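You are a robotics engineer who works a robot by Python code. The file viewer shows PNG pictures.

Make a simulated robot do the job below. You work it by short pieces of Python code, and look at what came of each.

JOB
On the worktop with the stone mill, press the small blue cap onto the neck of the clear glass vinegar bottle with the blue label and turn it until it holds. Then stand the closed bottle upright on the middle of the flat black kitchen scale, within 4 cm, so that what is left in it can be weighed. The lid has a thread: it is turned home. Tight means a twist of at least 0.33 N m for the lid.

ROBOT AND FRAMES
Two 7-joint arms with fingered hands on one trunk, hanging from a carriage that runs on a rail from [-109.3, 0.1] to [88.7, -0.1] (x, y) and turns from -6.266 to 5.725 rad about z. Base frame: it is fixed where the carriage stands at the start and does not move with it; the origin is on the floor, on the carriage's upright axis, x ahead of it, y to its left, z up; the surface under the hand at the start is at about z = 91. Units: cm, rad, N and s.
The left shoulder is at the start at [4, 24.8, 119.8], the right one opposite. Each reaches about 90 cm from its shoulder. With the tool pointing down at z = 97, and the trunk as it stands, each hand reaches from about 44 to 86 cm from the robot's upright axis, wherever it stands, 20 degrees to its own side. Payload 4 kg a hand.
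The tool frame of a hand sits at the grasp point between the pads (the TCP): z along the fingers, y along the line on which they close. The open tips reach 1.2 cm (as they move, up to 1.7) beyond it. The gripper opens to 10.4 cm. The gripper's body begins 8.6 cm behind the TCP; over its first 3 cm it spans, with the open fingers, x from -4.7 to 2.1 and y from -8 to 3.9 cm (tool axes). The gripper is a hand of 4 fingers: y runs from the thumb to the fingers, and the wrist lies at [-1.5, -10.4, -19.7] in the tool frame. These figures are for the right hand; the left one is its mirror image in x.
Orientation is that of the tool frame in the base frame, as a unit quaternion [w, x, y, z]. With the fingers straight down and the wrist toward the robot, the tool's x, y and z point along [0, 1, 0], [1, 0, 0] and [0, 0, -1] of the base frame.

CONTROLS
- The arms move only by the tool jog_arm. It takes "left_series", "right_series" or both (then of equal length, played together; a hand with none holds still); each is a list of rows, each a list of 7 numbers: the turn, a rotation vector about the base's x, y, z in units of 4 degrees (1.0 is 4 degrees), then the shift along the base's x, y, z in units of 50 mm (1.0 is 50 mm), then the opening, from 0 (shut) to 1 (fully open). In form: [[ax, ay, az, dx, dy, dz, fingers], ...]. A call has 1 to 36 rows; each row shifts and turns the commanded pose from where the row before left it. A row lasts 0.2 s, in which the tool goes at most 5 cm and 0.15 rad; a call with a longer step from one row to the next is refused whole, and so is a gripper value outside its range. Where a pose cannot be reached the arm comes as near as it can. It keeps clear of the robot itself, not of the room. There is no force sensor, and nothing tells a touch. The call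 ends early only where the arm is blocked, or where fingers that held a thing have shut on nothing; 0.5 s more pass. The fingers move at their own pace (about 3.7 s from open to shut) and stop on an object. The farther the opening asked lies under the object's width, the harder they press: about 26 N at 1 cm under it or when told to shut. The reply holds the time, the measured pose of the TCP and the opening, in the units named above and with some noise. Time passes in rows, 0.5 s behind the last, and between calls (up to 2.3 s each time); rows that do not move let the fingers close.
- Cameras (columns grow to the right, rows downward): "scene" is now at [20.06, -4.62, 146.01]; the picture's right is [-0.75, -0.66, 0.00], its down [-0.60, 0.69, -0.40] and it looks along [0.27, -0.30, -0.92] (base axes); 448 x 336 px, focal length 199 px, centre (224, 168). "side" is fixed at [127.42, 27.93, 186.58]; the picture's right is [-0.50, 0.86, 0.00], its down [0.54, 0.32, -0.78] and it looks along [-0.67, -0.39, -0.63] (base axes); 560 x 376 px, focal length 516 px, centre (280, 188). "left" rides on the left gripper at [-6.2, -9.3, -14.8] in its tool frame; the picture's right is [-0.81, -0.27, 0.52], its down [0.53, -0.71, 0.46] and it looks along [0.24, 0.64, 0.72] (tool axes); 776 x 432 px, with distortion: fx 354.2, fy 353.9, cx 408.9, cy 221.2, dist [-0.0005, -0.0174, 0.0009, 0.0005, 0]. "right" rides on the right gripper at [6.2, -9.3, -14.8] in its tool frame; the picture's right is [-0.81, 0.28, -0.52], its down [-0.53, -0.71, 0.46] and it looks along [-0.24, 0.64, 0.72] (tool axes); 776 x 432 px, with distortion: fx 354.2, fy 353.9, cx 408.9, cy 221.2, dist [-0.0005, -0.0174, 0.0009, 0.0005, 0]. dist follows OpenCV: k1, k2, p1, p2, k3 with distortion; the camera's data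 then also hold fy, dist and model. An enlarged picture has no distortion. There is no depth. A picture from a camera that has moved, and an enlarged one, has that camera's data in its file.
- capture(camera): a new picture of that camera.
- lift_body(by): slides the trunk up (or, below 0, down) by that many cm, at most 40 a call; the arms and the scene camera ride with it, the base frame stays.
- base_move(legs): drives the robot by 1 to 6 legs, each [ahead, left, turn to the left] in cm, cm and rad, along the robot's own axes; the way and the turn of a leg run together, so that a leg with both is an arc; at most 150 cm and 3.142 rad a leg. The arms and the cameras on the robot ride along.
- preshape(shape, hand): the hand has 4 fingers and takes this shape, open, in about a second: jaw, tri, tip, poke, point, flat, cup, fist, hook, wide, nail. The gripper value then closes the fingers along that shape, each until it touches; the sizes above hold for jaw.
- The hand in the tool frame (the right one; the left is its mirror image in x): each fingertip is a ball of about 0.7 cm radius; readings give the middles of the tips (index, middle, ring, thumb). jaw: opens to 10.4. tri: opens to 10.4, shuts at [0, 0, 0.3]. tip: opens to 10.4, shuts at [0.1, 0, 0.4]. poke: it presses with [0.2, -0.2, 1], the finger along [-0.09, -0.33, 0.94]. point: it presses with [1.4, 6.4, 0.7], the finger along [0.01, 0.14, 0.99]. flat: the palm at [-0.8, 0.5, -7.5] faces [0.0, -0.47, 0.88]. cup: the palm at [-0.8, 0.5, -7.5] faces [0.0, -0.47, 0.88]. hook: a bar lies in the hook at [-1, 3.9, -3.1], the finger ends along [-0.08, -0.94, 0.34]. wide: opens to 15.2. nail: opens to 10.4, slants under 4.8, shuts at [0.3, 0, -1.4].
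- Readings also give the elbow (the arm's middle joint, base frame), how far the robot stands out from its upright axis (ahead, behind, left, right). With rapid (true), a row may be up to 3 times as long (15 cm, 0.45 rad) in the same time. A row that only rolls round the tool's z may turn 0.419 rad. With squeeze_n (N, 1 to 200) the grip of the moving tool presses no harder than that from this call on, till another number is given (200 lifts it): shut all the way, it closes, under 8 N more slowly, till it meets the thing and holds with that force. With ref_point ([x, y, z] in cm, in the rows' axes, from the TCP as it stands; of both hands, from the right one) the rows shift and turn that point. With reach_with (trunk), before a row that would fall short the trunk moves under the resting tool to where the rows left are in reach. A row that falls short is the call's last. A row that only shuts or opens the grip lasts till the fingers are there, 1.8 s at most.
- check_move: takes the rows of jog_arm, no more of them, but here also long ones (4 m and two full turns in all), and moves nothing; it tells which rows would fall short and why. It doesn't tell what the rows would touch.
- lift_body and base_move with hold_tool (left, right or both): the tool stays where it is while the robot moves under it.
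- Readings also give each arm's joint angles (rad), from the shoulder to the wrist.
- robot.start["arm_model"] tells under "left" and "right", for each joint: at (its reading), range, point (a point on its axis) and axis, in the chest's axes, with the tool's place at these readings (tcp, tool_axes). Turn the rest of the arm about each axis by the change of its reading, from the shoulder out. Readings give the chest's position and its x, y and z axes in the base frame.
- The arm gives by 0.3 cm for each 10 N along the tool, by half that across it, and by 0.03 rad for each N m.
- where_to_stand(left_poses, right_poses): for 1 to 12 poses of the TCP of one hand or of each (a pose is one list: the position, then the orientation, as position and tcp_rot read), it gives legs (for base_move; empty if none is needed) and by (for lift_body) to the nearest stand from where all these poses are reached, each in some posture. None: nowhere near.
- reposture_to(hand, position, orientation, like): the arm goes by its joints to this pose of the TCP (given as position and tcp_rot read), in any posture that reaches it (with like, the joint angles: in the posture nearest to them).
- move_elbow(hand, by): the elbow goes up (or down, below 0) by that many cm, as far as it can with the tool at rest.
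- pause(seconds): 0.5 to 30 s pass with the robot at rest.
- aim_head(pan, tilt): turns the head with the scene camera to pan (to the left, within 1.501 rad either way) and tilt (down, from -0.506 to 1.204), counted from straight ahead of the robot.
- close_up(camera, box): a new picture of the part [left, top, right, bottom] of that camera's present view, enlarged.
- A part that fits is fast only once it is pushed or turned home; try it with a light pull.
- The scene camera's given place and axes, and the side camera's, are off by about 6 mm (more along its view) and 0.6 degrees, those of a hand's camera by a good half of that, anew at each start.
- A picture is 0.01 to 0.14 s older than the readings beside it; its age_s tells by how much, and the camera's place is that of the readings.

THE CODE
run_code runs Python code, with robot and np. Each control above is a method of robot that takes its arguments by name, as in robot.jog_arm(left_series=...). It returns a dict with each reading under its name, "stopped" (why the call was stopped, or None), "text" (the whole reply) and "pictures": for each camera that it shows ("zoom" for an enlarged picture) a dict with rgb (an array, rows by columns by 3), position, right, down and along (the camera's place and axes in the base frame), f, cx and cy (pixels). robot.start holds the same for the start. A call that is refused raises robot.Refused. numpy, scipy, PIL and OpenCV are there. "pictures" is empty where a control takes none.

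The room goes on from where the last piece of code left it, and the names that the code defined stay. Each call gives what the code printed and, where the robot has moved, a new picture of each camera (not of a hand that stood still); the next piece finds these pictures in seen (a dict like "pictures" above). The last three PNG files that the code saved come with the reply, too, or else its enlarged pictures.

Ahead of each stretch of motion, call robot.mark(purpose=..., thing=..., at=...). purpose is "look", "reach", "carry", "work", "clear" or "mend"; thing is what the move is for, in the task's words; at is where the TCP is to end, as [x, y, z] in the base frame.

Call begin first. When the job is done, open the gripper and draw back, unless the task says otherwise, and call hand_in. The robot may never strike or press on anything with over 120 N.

Request:
begin()

```text
The code runs in /workdir/runs/start0.
time: 0.0
left_position: [56.8, 8.13, 128.63]
left_tcp_rot: [0.0, 0.707, 0.708, -0.001]
left_grip_width: 10.37
left_shape: jaw
left_fingertips: [[-0.59, 5.84, 0.29], [1.11, 5.96, 0.43], [2.74, 6.04, 0.0], [-0.01, -6.0, 0.14]]
left_joint angles: [1.623, 0.304, -0.812, 1.524, 0.913, -2.011, 0.845]
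left_elbow: [35.55, 32.29, 123.77]
right_position: [51.52, -38.94, 134.18]
right_tcp_rot: [0.0, 0.707, 0.707, 0.0]
right_grip_width: 10.38
right_shape: jaw
right_fingertips: [[0.61, 5.81, 0.31], [-1.09, 5.94, 0.44], [-2.79, 5.99, 0.04], [0.0, -5.88, 0.15]]
right_joint angles: [1.691, 0.951, -0.691, 1.545, -1.906, 1.981, -2.752]
right_elbow: [24.02, -50.11, 124.59]
trunk travel left (down, up): [-32.0, 44.3]
robot x, y, heading: [0.25, 0.02, 0.003]
stands out: [64.3, 9.4, 40.4, 58.0]
chest position: [0.03, 0.03, 119.78]
chest axes: [[1.0, 0.0, 0.0], [0.0, 1.0, 0.0], [0.0, 0.0, 1.0]]
head pan, tilt: [-0.848, 1.155]
at 0 s; pictures: scene, right, left, side
```

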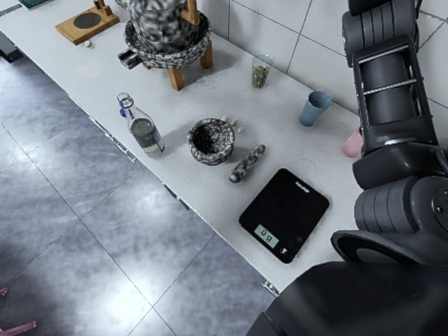

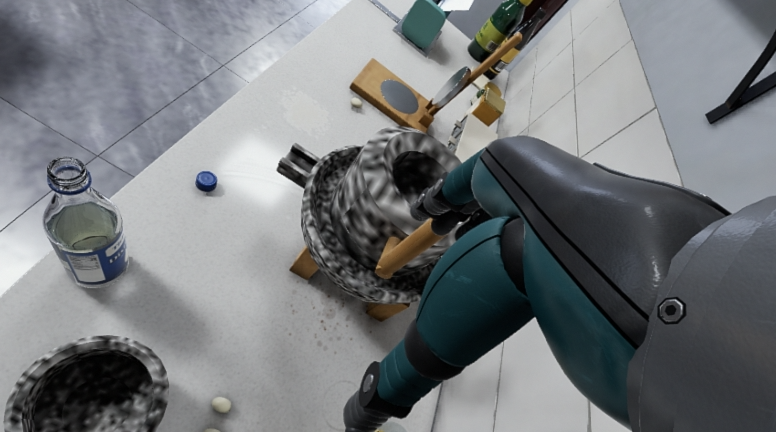

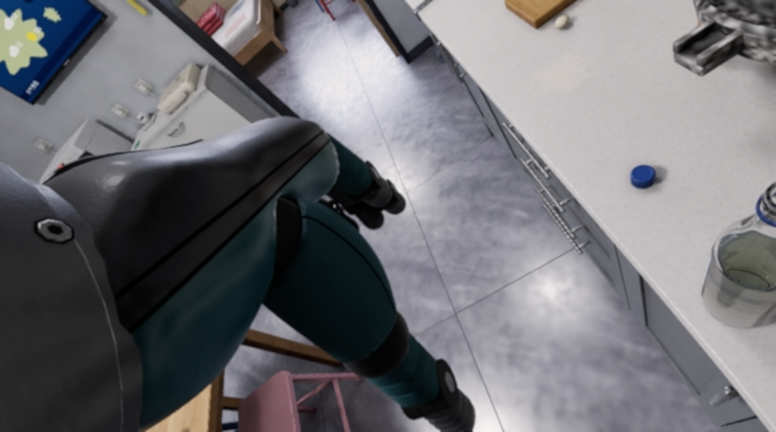

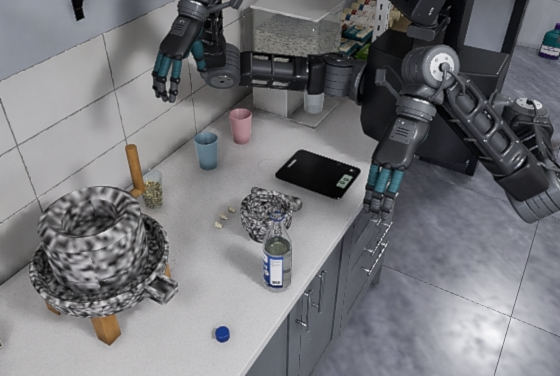

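```python
import json
s=robot.start
for k,v in s.items():
    if k not in('pictures','text'): print(k,':',v)
for c,p in s['pictures'].items():
    print(c,{k:(v if k!='rgb' else v.shape) for k,v in p.items()})
from PIL import Image
z1=robot.close_up(camera='side',box=[200,195,340,355])
print(z1['pictures'].keys(),{k:(v if k!='rgb' else v.shape) for k,v in z1['pictures']['zoom'].items()})
z2=robot.close_up(camera='right',box=[20,140,240,300])
z3=robot.close_up(camera='scene',box=[100,80,180,170])
```

```text
stopped : None
time : 0.0
left_position : [56.8, 8.13, 128.63]
left_tcp_rot : [0.0, 0.707, 0.708, -0.001]
left_grip_width : 10.37
left_shape : jaw
left_fingertips : [[-0.59, 5.84, 0.29], [1.11, 5.96, 0.43], [2.74, 6.04, 0.0], [-0.01, -6.0, 0.14]]
left_joint angles : [1.623, 0.304, -0.812, 1.524, 0.913, -2.011, 0.845]
left_elbow : [35.55, 32.29, 123.77]
right_position : [51.52, -38.94, 134.18]
right_tcp_rot : [0.0, 0.707, 0.707, 0.0]
right_grip_width : 10.38
right_shape : jaw
right_fingertips : [[0.61, 5.81, 0.31], [-1.09, 5.94, 0.44], [-2.79, 5.99, 0.04], [0.0, -5.88, 0.15]]
right_joint angles : [1.691, 0.951, -0.691, 1.545, -1.906, 1.981, -2.752]
right_elbow : [24.02, -50.11, 124.59]
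trunk travel left (down, up) : [-32.0, 44.3]
robot x, y, heading : [0.25, 0.02, 0.003]
stands out : [64.3, 9.4, 40.4, 58.0]
chest position : [0.03, 0.03, 119.78]
chest axes : [[1.0, 0.0, 0.0], [0.0, 1.0, 0.0], [0.0, 0.0, 1.0]]
head pan, tilt : [-0.848, 1.155]
arm_model : {'left': {'at': [1.62351, 0.30316, -0.81071, 1.5235, 0.91246, -2.0101, 0.84526], 'range': [[-1.15192, 2.96706], [-0.40143, 2.56563], [-2.56563, 2.56563], [0.03491, 2.51327], [-2.86234, 2.86234], [-2.00713, 2.00713], [-3.00197, 3.00197]], 'point': [[4.0, 17.65, 0.0], [4.0, 24.83, 0.0], [13.28, 27.73, 0.49], [35.48, 32.39, 3.79], [40.91, 25.79, 11.72], [46.27, 9.61, 28.48], [49.58, 9.61, 24.09]], 'axis': [[0.0, -1.0, 0.0], [-0.0527, 0.0, 0.9986], [-0.9531, -0.2986, -0.0503], [0.2436, -0.6575, -0.713], [-0.2246, 0.6769, -0.701], [-0.5972, -0.664, -0.4499], [-0.6014, -0.0004, 0.799]], 'slides': [False, False, False, False, False, False, False], 'tcp': [56.71, 8.12, 8.75], 'tool_axes': [[-0.0008, 1.0, -0.0001], [1.0, 0.0008, -0.0005], [-0.0005, -0.0001, -1.0]]}, 'right': {'at': [1.69105, 0.95208, -0.69063, 1.54462, -1.90555, 1.98095, -2.75238], 'range': [[-1.15192, 2.96706], [-0.40143, 2.56563], [-2.56563, 2.56563], [0.03491, 2.51327], [-2.86234, 2.86234], [-2.00713, 2.00713], [-3.00197, 3.00197]], 'point': [[4.0, -17.65, 0.0], [4.0, -24.83, 0.0], [9.6, -32.76, 0.68], [23.98, -50.12, 4.8], [30.64, -48.74, 14.28], [41.1, -40.42, 34.09], [44.41, -40.42, 29.7]], 'axis': [[0.0, -1.0, 0.0], [0.1199, 0.0, -0.9928], [0.5758, -0.8146, 0.0696], [-0.6998, -0.4471, 0.5571], [0.4376, 0.348, 0.8291], [-0.3033, 0.9252, -0.2283], [0.6018, 0.0002, -0.7987]], 'slides': [False, False, False, False, False, False, False], 'tcp': [51.55, -38.92, 14.37], 'tool_axes': [[-0.0002, 1.0, 0.0001], [1.0, 0.0002, -0.0001], [-0.0001, 0.0001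, -1.0]]}}
scene {'position': array([ 20.06,  -4.62, 146.01]), 'right': array([-0.7506, -0.6608,  0.    ]), 'down': array([-0.6047,  0.6868, -0.4033]), 'along': array([ 0.2665, -0.3027, -0.9151]), 'f': 198.6, 'cx': 224.0, 'cy': 168.0, 'age_s': 0.016, 'rgb': (336, 448, 3)}
right {'position': array([ 42.29, -32.8 , 148.87]), 'right': array([ 0.2762, -0.8099,  0.5175]), 'down': array([-0.7122, -0.5341, -0.4556]), 'along': array([ 0.6454, -0.2428, -0.7242]), 'f': 354.2, 'cx': 408.9, 'cy': 221.2, 'fy': 353.9, 'dist': array([-0.0005, -0.0174,  0.0009,  0.0005,  0.    ]), 'model': 'radial', 'age_s': 0.019, 'rgb': (432, 776, 3)}
left {'position': array([ 47.46,   1.96, 143.36]), 'right': array([-0.2757, -0.81  , -0.5176]), 'down': array([-0.7135,  0.5332, -0.4544]), 'along': array([ 0.6441,  0.2441, -0.7249]), 'f': 354.2, 'cx': 408.9, 'cy': 221.2, 'fy': 353.9, 'dist': array([-0.0005, -0.0174,  0.0009,  0.0005,  0.    ]), 'model': 'radial', 'age_s': 0.024, 'rgb': (432, 776, 3)}
side {'position': array([127.42,  27.93, 186.58]), 'right': array([-0.5044,  0.8635,  0.    ]), 'down': array([ 0.5404,  0.3156, -0.78  ]), 'along': array([-0.6735, -0.3934, -0.6258]), 'f': 516.5, 'cx': 280.0, 'cy': 188.0, 'age_s': 0.046, 'rgb': (376, 560, 3)}
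dict_keys(['zoom']) {'position': array([127.42,  27.93, 186.58]), 'right': array([-0.5044,  0.8635,  0.    ]), 'down': array([ 0.5404,  0.3156, -0.78  ]), 'along': array([-0.6735, -0.3934, -0.6258]), 'f': 1213.8, 'cx': 303.5, 'cy': -16.5, 'age_s': 0.046, 'rgb': (376, 560, 3)}
at 0 s; pictures: 002_zoom.png, 003_zoom.png, 004_zoom.png
```

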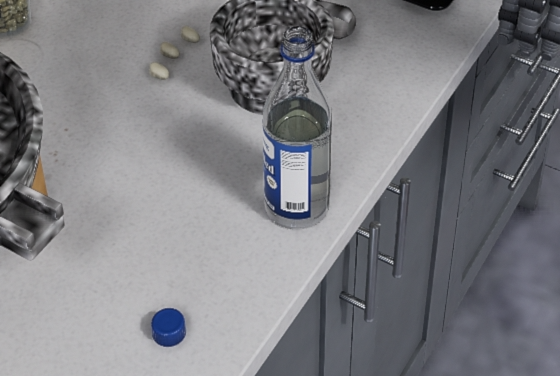

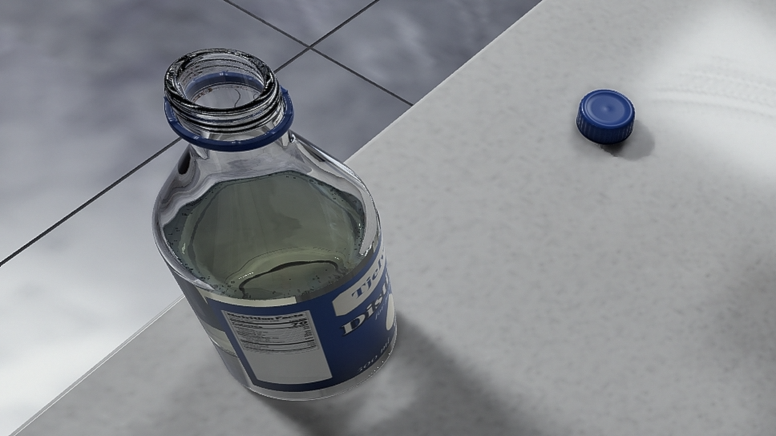

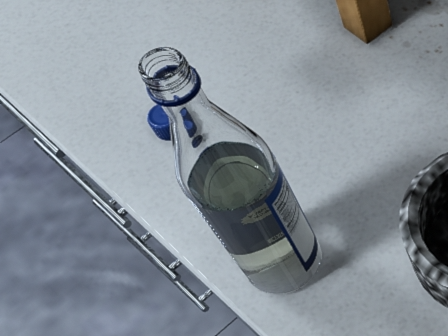

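```python
import cv2, numpy as np
from scipy.spatial.transform import Rotation as Rot
def ray(p,u,v):
    f=p['f'];fy=p.get('fy',f)
    if 'dist' in p and p['dist'] is not None:
        K=np.array([[f,0,p['cx']],[0,fy,p['cy']],[0,0,1.]])
        x,y=cv2.undistortPoints(np.array([[[u,v]]],float),K,np.array(p['dist'],float))[0,0]
    else: x=(u-p['cx'])/f;y=(v-p['cy'])/fy
    d=np.array(p['along'])+x*np.array(p['right'])+y*np.array(p['down'])
    return np.array(p['position'],float),d/np.linalg.norm(d)
def proj(p,X):
    X=np.atleast_2d(X)-np.array(p['position'])
    x=X@np.array(p['right']);y=X@np.array(p['down']);z=X@np.array(p['along'])
    f=p['f'];fy=p.get('fy',f)
    if 'dist' in p and p['dist'] is not None:
        K=np.array([[f,0,p['cx']],[0,fy,p['cy']],[0,0,1.]])
        return cv2.projectPoints(np.c_[x,y,z],np.zeros(3),np.zeros(3),K,np.array(p['dist'],float))[0][:,0]
    return np.c_[p['cx']+f*x/z,p['cy']+fy*y/z]
def tri(rays):
    A=np.zeros((3,3));b=np.zeros(3)
    for o,d in rays:
        M=np.eye(3)-np.outer(d,d);A+=M;b+=M@o
    X=np.linalg.solve(A,b)
    return X,[np.round((X-o)-((X-o)@d)*d,2) for o,d in rays]
def onz(p,u,v,z):
    o,d=ray(p,u,v);return o+d*(z-o[2])/d[2]
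def zoom(cam,c,half):
    W,H={'scene':(448,336),'side':(560,376),'left':(776,432),'right':(776,432)}[cam]
    hw=half*W/H
    box=[c[0]-hw,c[1]-half,c[0]+hw,c[1]+half]
    dx=max(0,-box[0])-max(0,box[2]-W);dy=max(0,-box[1])-max(0,box[3]-H)
    box=[int(round(b)) for b in [box[0]+dx,box[1]+dy,box[2]+dx,box[3]+dy]]
    return robot.close_up(camera=cam,box=box)['pictures']['zoom']
def save(p,name): Image.fromarray(p['rgb'] if isinstance(p,dict) else p).save(name)
Z={}
Z['side_cap']=zoom('side',(222,333),32)
Z['right_cap']=zoom('right',(206,181),36)
Z['left_cap']=zoom('left',(643,177),36)
Z['side_m']=zoom('side',(277,222),32)
Z['right_m']=zoom('right',(67,175),36)
Z['scene_m']=zoom('scene',(125,104),28)
def mont(lst,name,cols=2):
    ims=[p['rgb'] if isinstance(p,dict) else p for p in lst]
    W=max(i.shape[1] for i in ims);H=max(i.shape[0] for i in ims)
    rows=(len(ims)+cols-1)//cols
    M=np.zeros((rows*H,cols*W,3),np.uint8)
    for k,i in enumerate(ims): M[(k//cols)*H:(k//cols)*H+i.shape[0],(k%cols)*W:(k%cols)*W+i.shape[1]]=i
    Image.fromarray(M).save(name)
for k in ['side_cap','right_cap','left_cap']: save(Z[k],k+'.png')
```

```text
at 0 s; pictures: side_cap.png, right_cap.png, left_cap.png
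```

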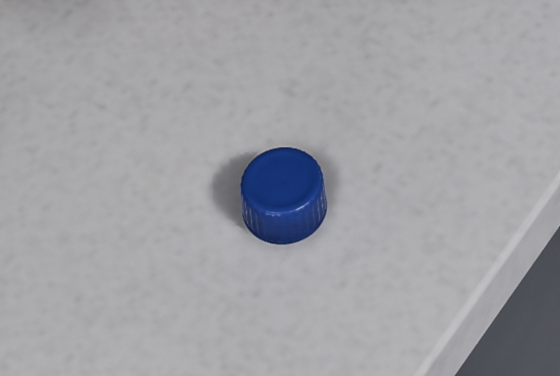

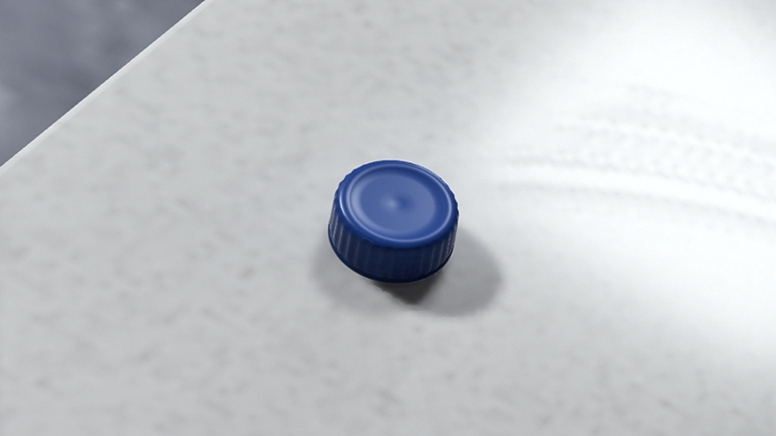

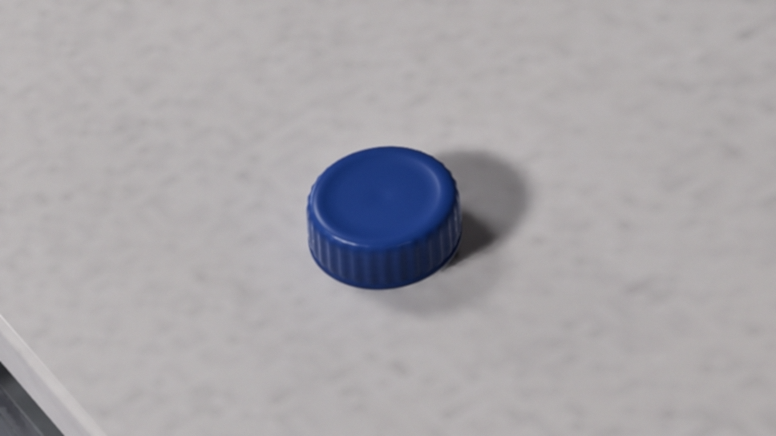

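```python
for k in ['side_m','right_m','scene_m']: save(Z[k],k+'.png')
```

```text
at 0 s; pictures: side_m.png, right_m.png, scene_m.png
```

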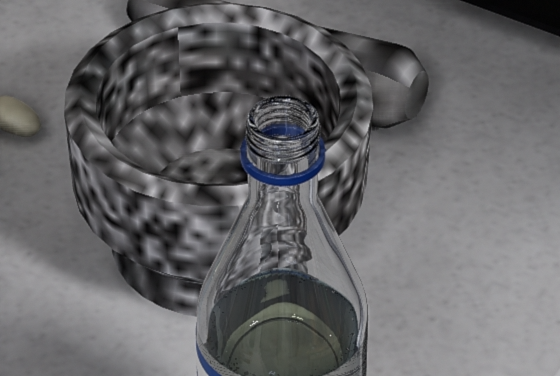

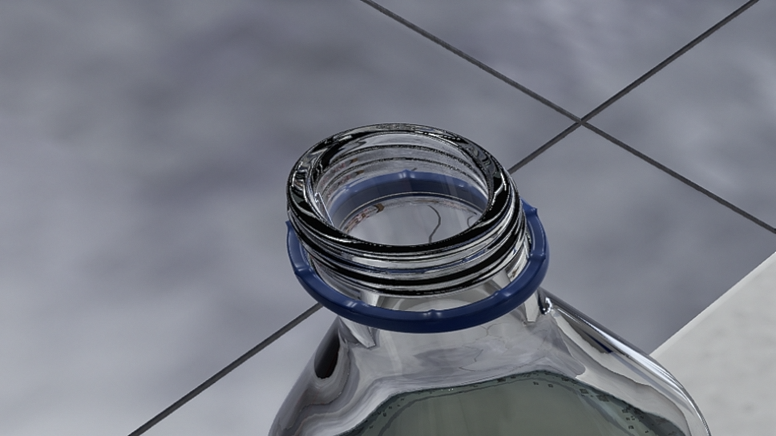

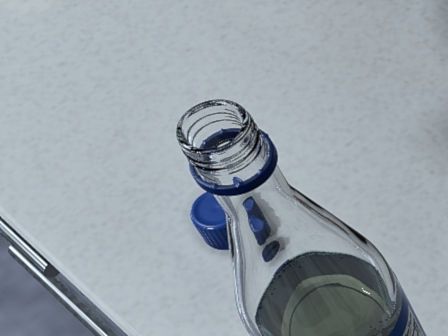

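```python
cap,res=tri([ray(Z['side_cap'],282,180),ray(Z['right_cap'],397,203),ray(Z['left_cap'],384,197)]);print('cap top',cap,res)
print(tri([ray(Z['right_cap'],397,203),ray(Z['left_cap'],384,197)]))
m,res=tri([ray(Z['side_m'],283,118),ray(Z['right_m'],401,188),ray(Z['scene_m'],215,128)]);print('mouth',m,res)
for k,w in [('side_cap',85),('right_cap',128),('left_cap',152)]:
    p=Z[k];z=(cap-p['position'])@p['along'];print(k,w*z/p['f'])
Z['left_m']=zoom('left',(740,260),90)
Z['scene_s']=zoom('scene',(285,215),56)
Z['side_s']=zoom('side',(318,172),40)
for k in ['left_m','scene_s','side_s']: save(Z[k],k+'.png')
```

```text
cap top [ 75.51614494 -16.43485229  93.07295286] [array([-0.11,  0.22, -0.04]), array([ 0.02, -0.16, -0.03]), array([ 0.09, -0.07,  0.08])]
(array([ 75.38145859, -16.30915822,  93.18678469]), [array([-0.05,  0.  , -0.03]), array([ 0.05, -0.  ,  0.03])])
mouth [ 56.36136824 -13.84660451 114.06724369] [array([ 0.02,  0.35, -0.23]), array([-0.26, -0.03, -0.12]), array([ 0.24, -0.32,  0.35])]
side_cap 3.1292697211020033
right_cap 3.5641785121066296
left_cap 3.6791382697413075
at 0 s; pictures: left_m.png, scene_s.png, side_s.png
```

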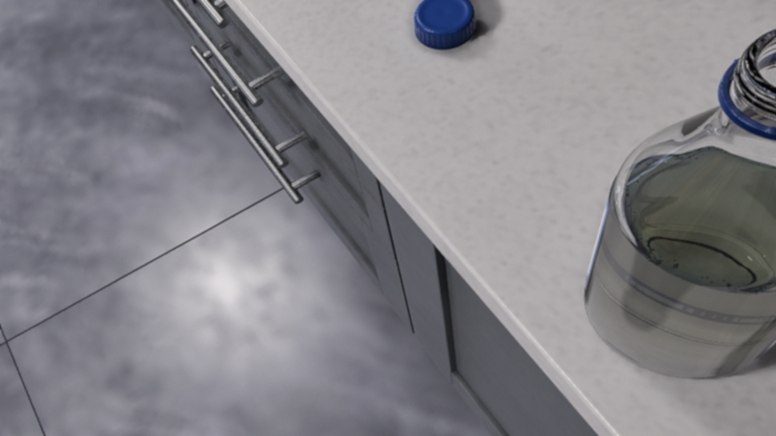

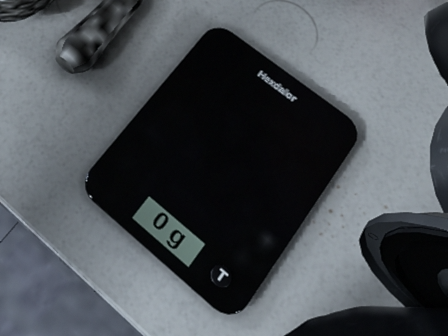

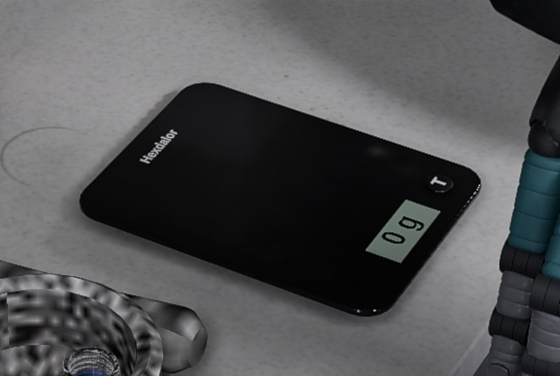

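```python
for a,b in [((149,196),(365,251)),((205,243),(403,200)),((189,266),(441,211)),((132,217),(404,263)),((222,275),(440,182)),((278,86),(159,146))]:
    print(tri([ray(Z['scene_s'],*a),ray(Z['side_s'],*b)]))
P0=s['pictures']
def ortho(p,z,x0=0,x1=110,y0=-75,y1=5,sc=8):
    xs=np.arange(x0,x1,1/sc);ys=np.arange(y1,y0,-1/sc)
    X,Y=np.meshgrid(xs,ys);pts=np.c_[X.ravel(),Y.ravel(),np.full(X.size,z)]
    uv=proj(p,pts).astype(np.float32)
    bad=((pts-p['position'])@p['along'])<1; uv[bad]=-10
    im=cv2.remap(p['rgb'],uv[:,0].reshape(X.shape),uv[:,1].reshape(X.shape),cv2.INTER_CUBIC)
    for x in range(int(np.ceil(x0/10)*10),x1,10):
        cv2.line(im,(int((x-x0)*sc),0),(int((x-x0)*sc),im.shape[0]),(255,255,0),1);cv2.putText(im,str(x),(int((x-x0)*sc)+2,12),0,.4,(255,0,0))
    for y in range(int(np.ceil(y0/10)*10),y1,10):
        cv2.line(im,(0,int((y1-y)*sc)),(im.shape[1],int((y1-y)*sc)),(255,255,0),1);cv2.putText(im,str(y),(2,int((y1-y)*sc)-2),0,.4,(255,0,0))
    return im
save(ortho(P0['scene'],91.3),'o1.png');save(ortho(P0['side'],91.3),'o2.png');save(ortho(P0['right'],91.3),'o3.png')
```

```text
(array([ 18.06794346, -16.63435648,  93.52674643]), [array([ 0.1 , -0.42,  0.09]), array([-0.1 ,  0.42, -0.09])])
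(array([ 12.28471743, -16.68415313,  93.67954012]), [array([ 0.11, -0.46,  0.08]), array([-0.11,  0.46, -0.08])])
(array([ 12.24376051, -14.20728865,  93.79740087]), [array([ 0.09, -0.34,  0.05]), array([-0.09,  0.34, -0.05])])
(array([ 18.08236254, -14.13175104,  93.67165867]), [array([ 0.07, -0.29,  0.05]), array([-0.07,  0.29, -0.05])])
(array([  9.89256963, -15.35979881,  94.12449671]), [array([ 0.09, -0.34,  0.05]), array([-0.09,  0.34, -0.05])])
(array([ 15.0392628 , -32.80303069,  93.45009341]), [array([ 0.07, -0.6 ,  0.3 ]), array([-0.07,  0.6 , -0.3 ])])
at 0 s; pictures: o1.png, o2.png, o3.png
```

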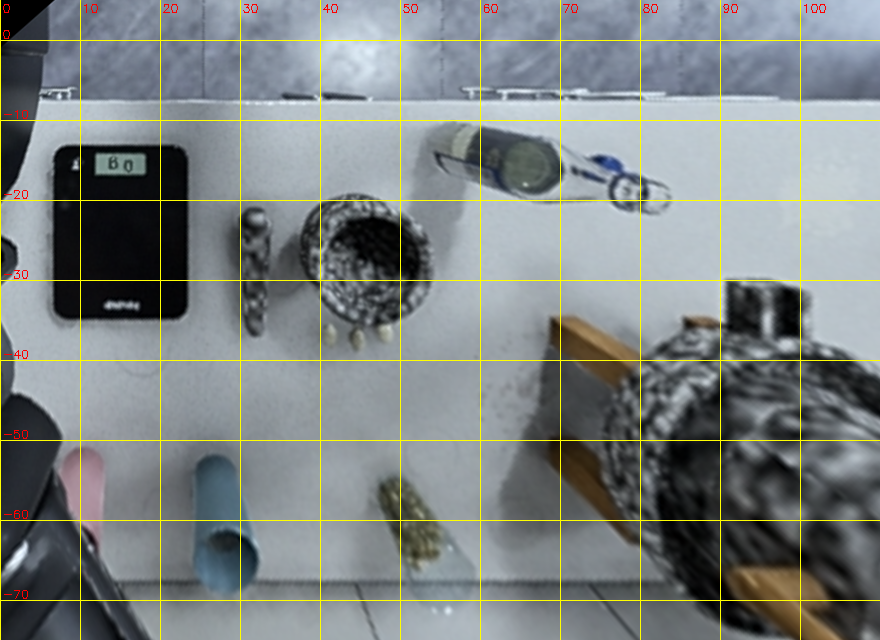

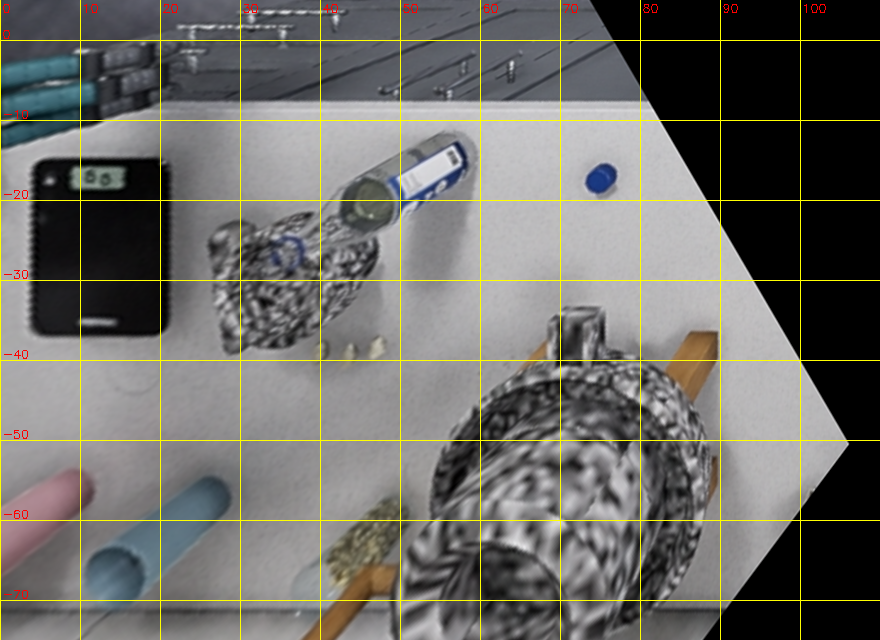

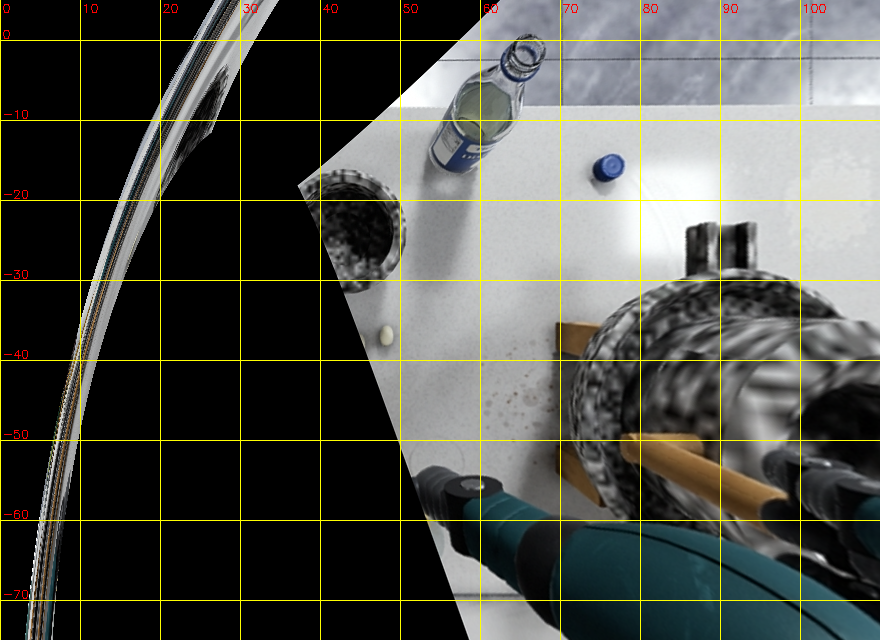

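```python
Z['side_mill']=zoom('side',(130,240),110)
Z['right_mill']=zoom('right',(360,220),100)
Z['side_top']=zoom('side',(330,90),110)
for k in ['side_mill','right_mill','side_top']: save(Z[k],k+'.png')
print(tri([ray(P0['right'],709,119),ray(P0['side'],78,18)]))
```

```text
(array([ 65.44268483, -50.60659689, 148.56082464]), [array([-0.33, -1.  ,  2.86]), array([ 0.33,  1.  , -2.86])])
at 0 s; pictures: side_mill.png, right_mill.png, side_top.png
```

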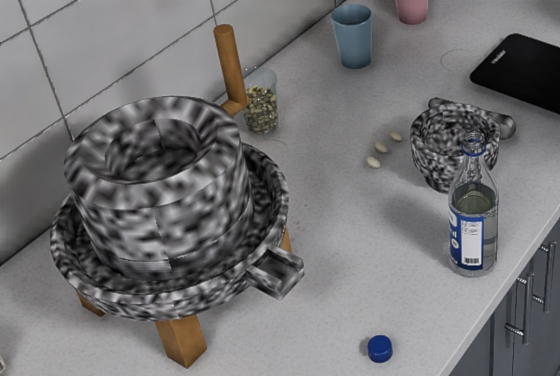

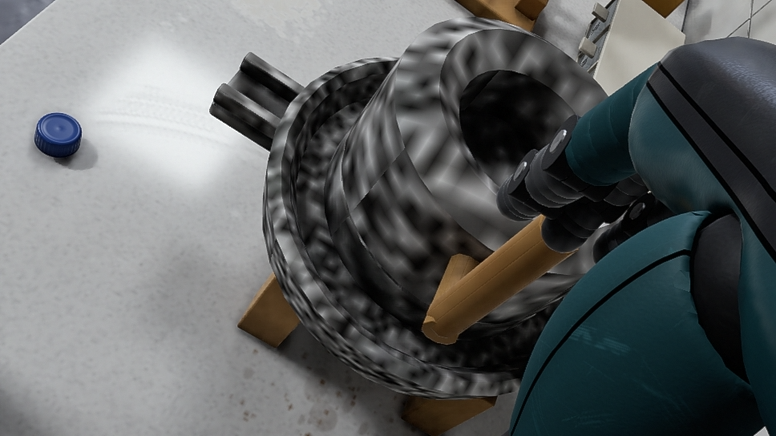

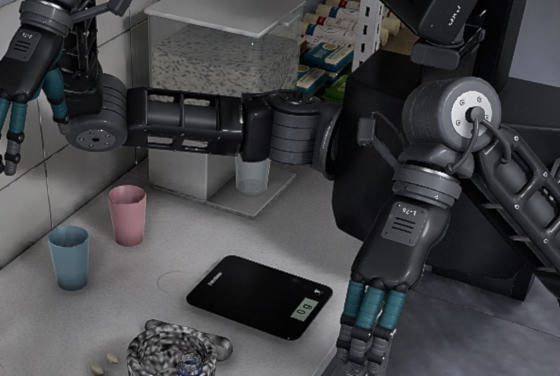

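```python
S=Z['side_mill'];R=Z['right_mill']
print('spout corner a',tri([ray(S,302,262),ray(R,222,85)]))
print('spout corner b',tri([ray(S,281,287),ray(R,249,53)]))
print('handle base',tri([ray(S,240,105),ray(R,438,328)]))
o,d=ray(S,222,28);print('handle top',[np.round(o+d*(x-o[0])/d[0],1) for x in(60,62,64,66)])
print('mill top centre',tri([ray(S,155,148),ray(R,525,135)]))
print('mortar top',tri([ray(P0['side'],265,204),ray(P0['right'],88,400),ray(P0['scene'],211,141)]))
print('bean',tri([ray(S,374,162),ray(P0['right'],221,404)]))
# bracket tips on the wall plane
for c,uv in(('right',(709,119)),('side',(78,18)),('side',(78,0)),('right',(776,75))):
    o,d=ray(P0[c],*uv);print(c,[np.round(o+d*(y-o[1])/d[1],1) for y in(-69,-60,-50,-45)])
Z['right_br']=zoom('right',(680,90),100);save(Z['right_br'],'a.png')
Z['side_br']=zoom('side',(100,40),60);save(Z['side_br'],'b.png')
```

```text
spout corner a (array([ 77.6012865 , -25.39137191, 105.56271144]), [array([-0.04,  0.07, -0.02]), array([ 0.04, -0.07,  0.02])])
spout corner b (array([ 81.65886411, -25.30036426, 105.30633638]), [array([-0.02,  0.04, -0.01]), array([ 0.02, -0.04,  0.01])])
handle base (array([ 65.2561255 , -44.31896989, 113.08952467]), [array([-0.14,  0.3 , -0.18]), array([ 0.14, -0.3 ,  0.18])])
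handle top [array([ 60. , -51.2, 120.1]), array([ 62. , -48.8, 122.1]), array([ 64. , -46.5, 124. ]), array([ 66. , -44.1, 126. ])]
mill top centre (array([ 79.38928613, -43.94477174, 116.48239678]), [array([-0.14,  0.37, -0.28]), array([ 0.14, -0.37,  0.28])])
mortar top (array([ 42.41055994, -24.96561389,  99.83241681]), [array([-0.03,  1.2 , -0.73]), array([-0.62, -0.1 , -0.02]), array([ 0.65, -1.1 ,  0.75])])
bean (array([ 48.20676464, -36.91620503,  92.89564262]), [array([-0.09,  0.14, -0.02]), array([ 0.09, -0.14,  0.02])])
right [array([ 92.9, -69. , 142. ]), array([ 80.3, -60. , 143.7]), array([ 66.3, -50. , 145.6]), array([ 59.3, -45. , 146.6])]
side [array([ 51.5, -69. , 143.7]), array([ 58.5, -60. , 147.7]), array([ 66.4, -50. , 152.1]), array([ 70.3, -45. , 154.3])]
side [array([ 50.3, -69. , 147.4]), array([ 57.5, -60. , 151. ]), array([ 65.4, -50. , 155.1]), array([ 69.4, -45. , 157.1])]
right [array([ 93.5, -69. , 149.8]), array([ 80.8, -60. , 149.6]), array([ 66.6, -50. , 149.3]), array([ 59.5, -45. , 149.2])]
at 0 s; pictures: a.png, b.png
```

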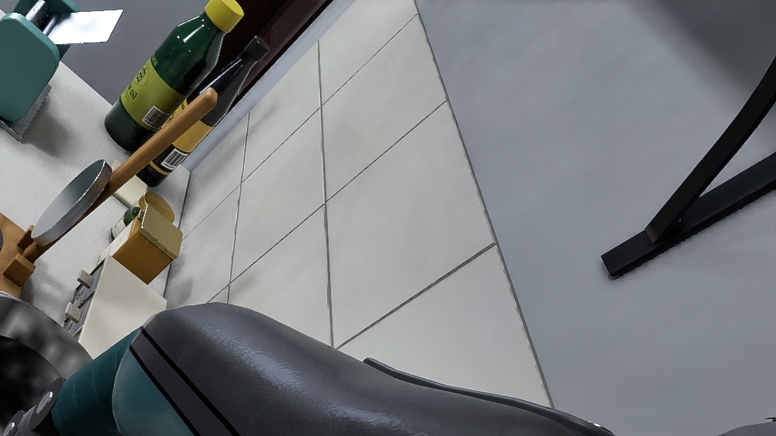

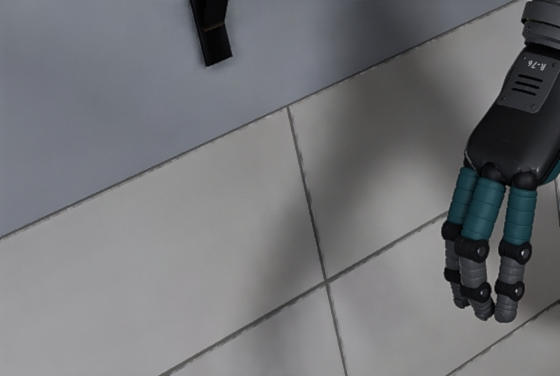

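```python
from scipy.optimize import least_squares
AM=s['arm_model']
def fk(h,q):
    M=AM[h];Rm=np.eye(3);t=np.zeros(3);pts=[];axs=[]
    for i in range(7):
        p=np.array(M['point'][i]);a=np.array(M['axis'][i]);a=a/np.linalg.norm(a)
        pts.append(Rm@p+t);axs.append(Rm@a)
        Ri=Rot.from_rotvec(a*(q[i]-M['at'][i])).as_matrix()
        t=t+Rm@(p-Ri@p);Rm=Rm@Ri
    return Rm@np.array(M['tcp'])+t,Rm@np.array(M['tool_axes']).T,np.array(pts),np.array(axs)
for h in('left','right'):
    for q in (np.zeros(7),):
        T=fk(h,q);print(h,np.round(T[0],1),np.round(T[1],2),np.round(T[2],1),np.round(T[3],2),sep='\n')
# cap silhouette fit
def bluemask(rgb):
    r,g,b=[rgb[...,i].astype(int) for i in range(3)]
    return ((b>r*1.5+6)&(b>g*1.2+3)).astype(np.uint8)
def hullpts(p,near):
    mk=bluemask(p['rgb']);mk=cv2.morphologyEx(mk,cv2.MORPH_OPEN,np.ones((3,3)))
    n,lab=cv2.connectedComponents(mk);l=lab[near[1],near[0]]
    ys,xs=np.nonzero(lab==l);return cv2.convexHull(np.c_[xs,ys].astype(np.int32))[:,0].astype(float)
ang=np.linspace(0,2*np.pi,48,endpoint=False);DIR=np.c_[np.cos(ang),np.sin(ang)]
def circ(c,r,ax=(0,0,1),n=120):
    ax=np.array(ax,float);ax/=np.linalg.norm(ax);e1=np.cross(ax,[0,1,0.]) if abs(ax[1])<.9 else np.cross(ax,[1.,0,0]);e1/=np.linalg.norm(e1);e2=np.cross(ax,e1)
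    t=np.linspace(0,2*np.pi,n,endpoint=False);return np.array(c)+r*(np.outer(np.cos(t),e1)+np.outer(np.sin(t),e2))
for k,near in (('side_cap',(282,180)),('right_cap',(397,260)),('left_cap',(384,197))):
    p=Z[k];H=hullpts(p,near);sup=(H@DIR.T).max(0)+.5
    def f(x):
        pts=np.r_[circ([x[0],x[1],93.15],x[2]-.12),circ([x[0],x[1],93.0],x[2]),circ([x[0],x[1],93.15-x[3]],x[2])]
        return (proj(p,pts)@DIR.T).max(0)-sup
    r=least_squares(f,[75.4,-16.3,1.55,1.8]);print(k,np.round(r.x,2),np.round(np.std(r.fun),2))
```

```text
left
[  0.5  23.3 -89.6]
[[ 0.   0.8 -0.6]
 [ 1.  -0.   0. ]
 [-0.  -0.6 -0.8]]
[[  4.   17.6   0. ]
 [  4.   24.8   0. ]
 [  4.   24.8  -9.7]
 [  7.1  24.8 -32.5]
 [  4.   24.8 -43.7]
 [  4.   24.8 -67.6]
 [  4.   24.8 -73.1]]
[[ 0. -1.  0.]
 [ 1.  0.  0.]
 [-0. -0.  1.]
 [-0. -1. -0.]
 [-0. -0.  1.]
 [-0. -1. -0.]
 [-0.  0.  1.]]
right
[  0.5 -23.3 -89.6]
[[ 0.   0.8 -0.6]
 [ 1.  -0.  -0. ]
 [-0.  -0.6 -0.8]]
[[  4.  -17.6   0. ]
 [  4.  -24.8   0. ]
 [  4.  -24.8  -9.7]
 [  7.1 -24.8 -32.4]
 [  4.  -24.8 -43.7]
 [  4.  -24.8 -67.6]
 [  4.  -24.8 -73.1]]
[[ 0. -1.  0.]
 [-1.  0.  0.]
 [-0.  0. -1.]
 [-0. -1. -0.]
 [-0. -0. -1.]
 [ 0. -1.  0.]
 [-0. -0. -1.]]
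side_cap [ 75.63 -16.69   1.52   1.82] 0.29
right_cap [ 75.51 -16.28   1.49   1.92] 0.54
left_cap [ 75.43 -16.27   1.52   1.85] 0.58
at 0 s; pictures: none, as the robot has not moved
```

```python
def draw(p,curves,col=(255,0,0),im=None):
    im=p['rgb'].copy() if im is None else im
    for c in curves:
        uv=proj(p,c);cv2.polylines(im,[np.round(uv*16).astype(np.int32)],True,col,1,cv2.LINE_AA,4)
    return im
Z['side_b']=zoom('side',(277,253),48);Z['right_b']=zoom('right',(100,222),72);Z['scene_b']=zoom('scene',(142,125),38)
B=np.array([56.4,-13.9])
cur=[circ([*B,z],r) for z,r in((91.3,3.15),(99,3.25),(104.5,3.25),(112.2,1.55),(114.1,1.3))]
mont([draw(Z[k],cur) for k in('side_b','right_b','scene_b','left_m')],'a.png')
```

```text
at 0 s; pictures: a.png
```

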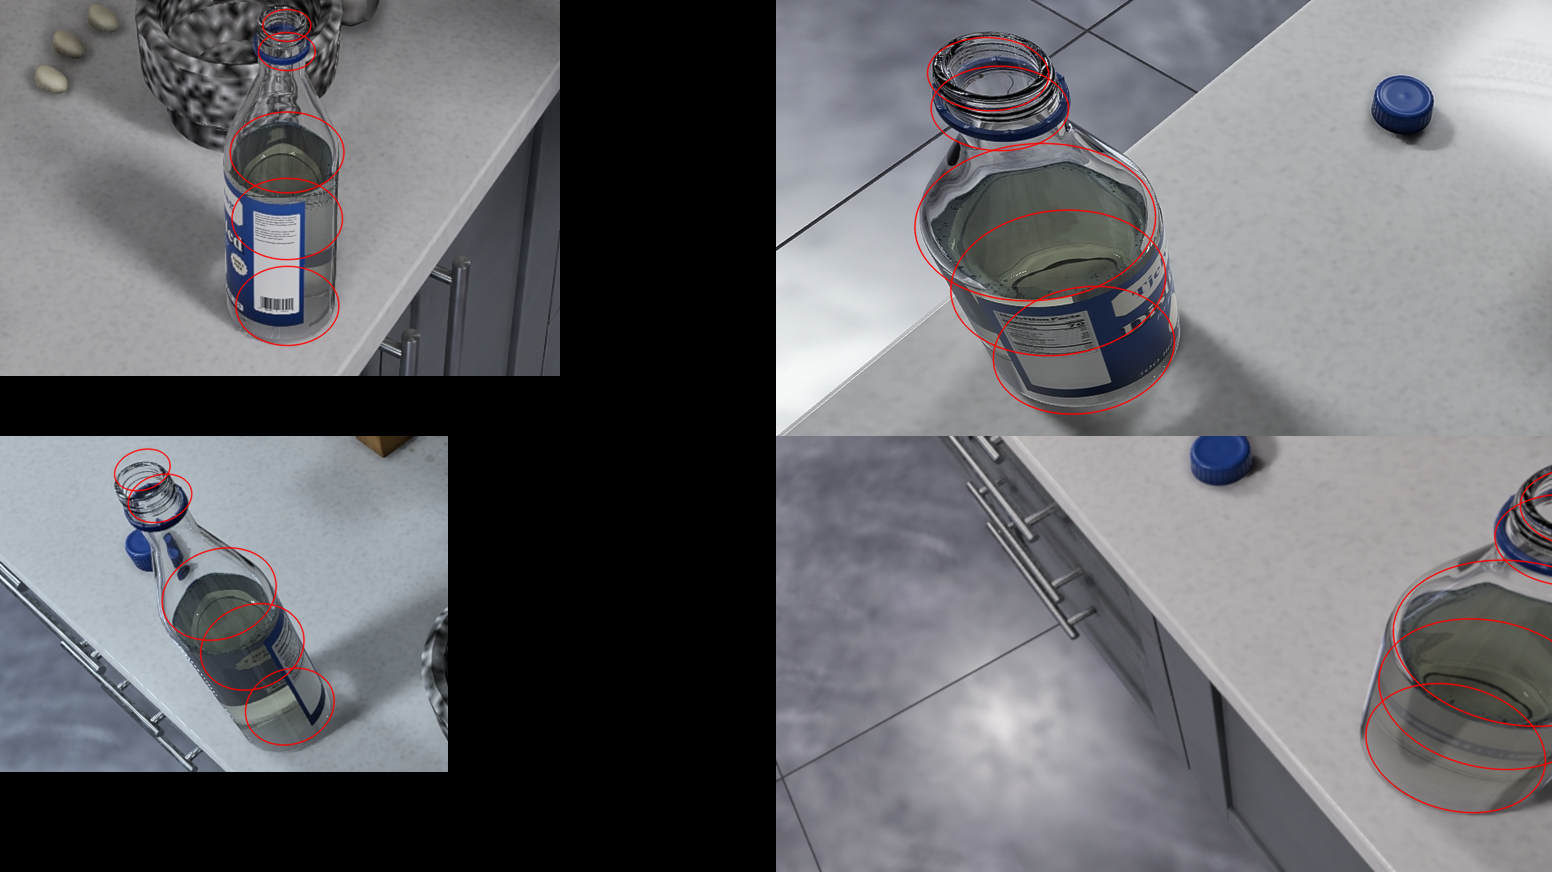

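```python
p=Z['side_top']
for n,uv in (('disp base front',(254,217)),('disp base back',(297,174)),('disp base left',(150,188)),('pink',(130,240)),('blue',(72,283))):
    print(n,np.round(onz(p,*uv,91.8),1))
for n,uv in (('disp top front',(256,38)),('disp top back',(305,0)),('trunk bottom',(340,232))):
    o,d=ray(p,*uv);print(n,[np.round(o+d*(x-o[0])/d[0],1) for x in(10,0,-10,-25)])
Z['side_back']=zoom('side',(400,80),90);save(Z['side_back'],'a.png')
r=robot.check_move(left_series=[[0,0,0,0,0,-1,1]]);print(r['text']);print({k:v for k,v in r.items() if k!='text'})
```

```text
disp base front [ -9.5 -38.2  91.8]
disp base back [-29.8 -38.2  91.8]
disp base left [ -8.6 -62.5  91.8]
pink [ 10.1 -55.1  91.8]
blue [ 27.1 -56.4  91.8]
disp top front [array([ 10. , -29.9, 136.6]), array([  0. , -34.8, 132.3]), array([-10. , -39.8, 128.1]), array([-25. , -47.2, 121.7])]
disp top back [array([ 10. , -22.4, 143.6]), array([ -0. , -26.7, 139.9]), array([-10. , -31. , 136.2]), array([-25. , -37.4, 130.7])]
trunk bottom [array([ 10. , -13. , 107.4]), array([  0. , -16.5, 100.6]), array([-10. , -20. ,  93.9]), array([-25. , -25.2,  83.8])]
every row is in reach
left fingertips at the last pose, as now bent (base frame): [[62.5, 7.5, 123.2], [62.6, 9.2, 123.1], [62.7, 10.9, 123.5], [50.8, 8.1, 123.3]]
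{'stopped': None, 'every row is in reach': '', 'left fingertips at the last pose, as now bent (base frame)': [[62.5, 7.5, 123.2], [62.6, 9.2, 123.1], [62.7, 10.9, 123.5], [50.8, 8.1, 123.3]], 'pictures': {}}
at 0 s; pictures: scene, side, a.png
```

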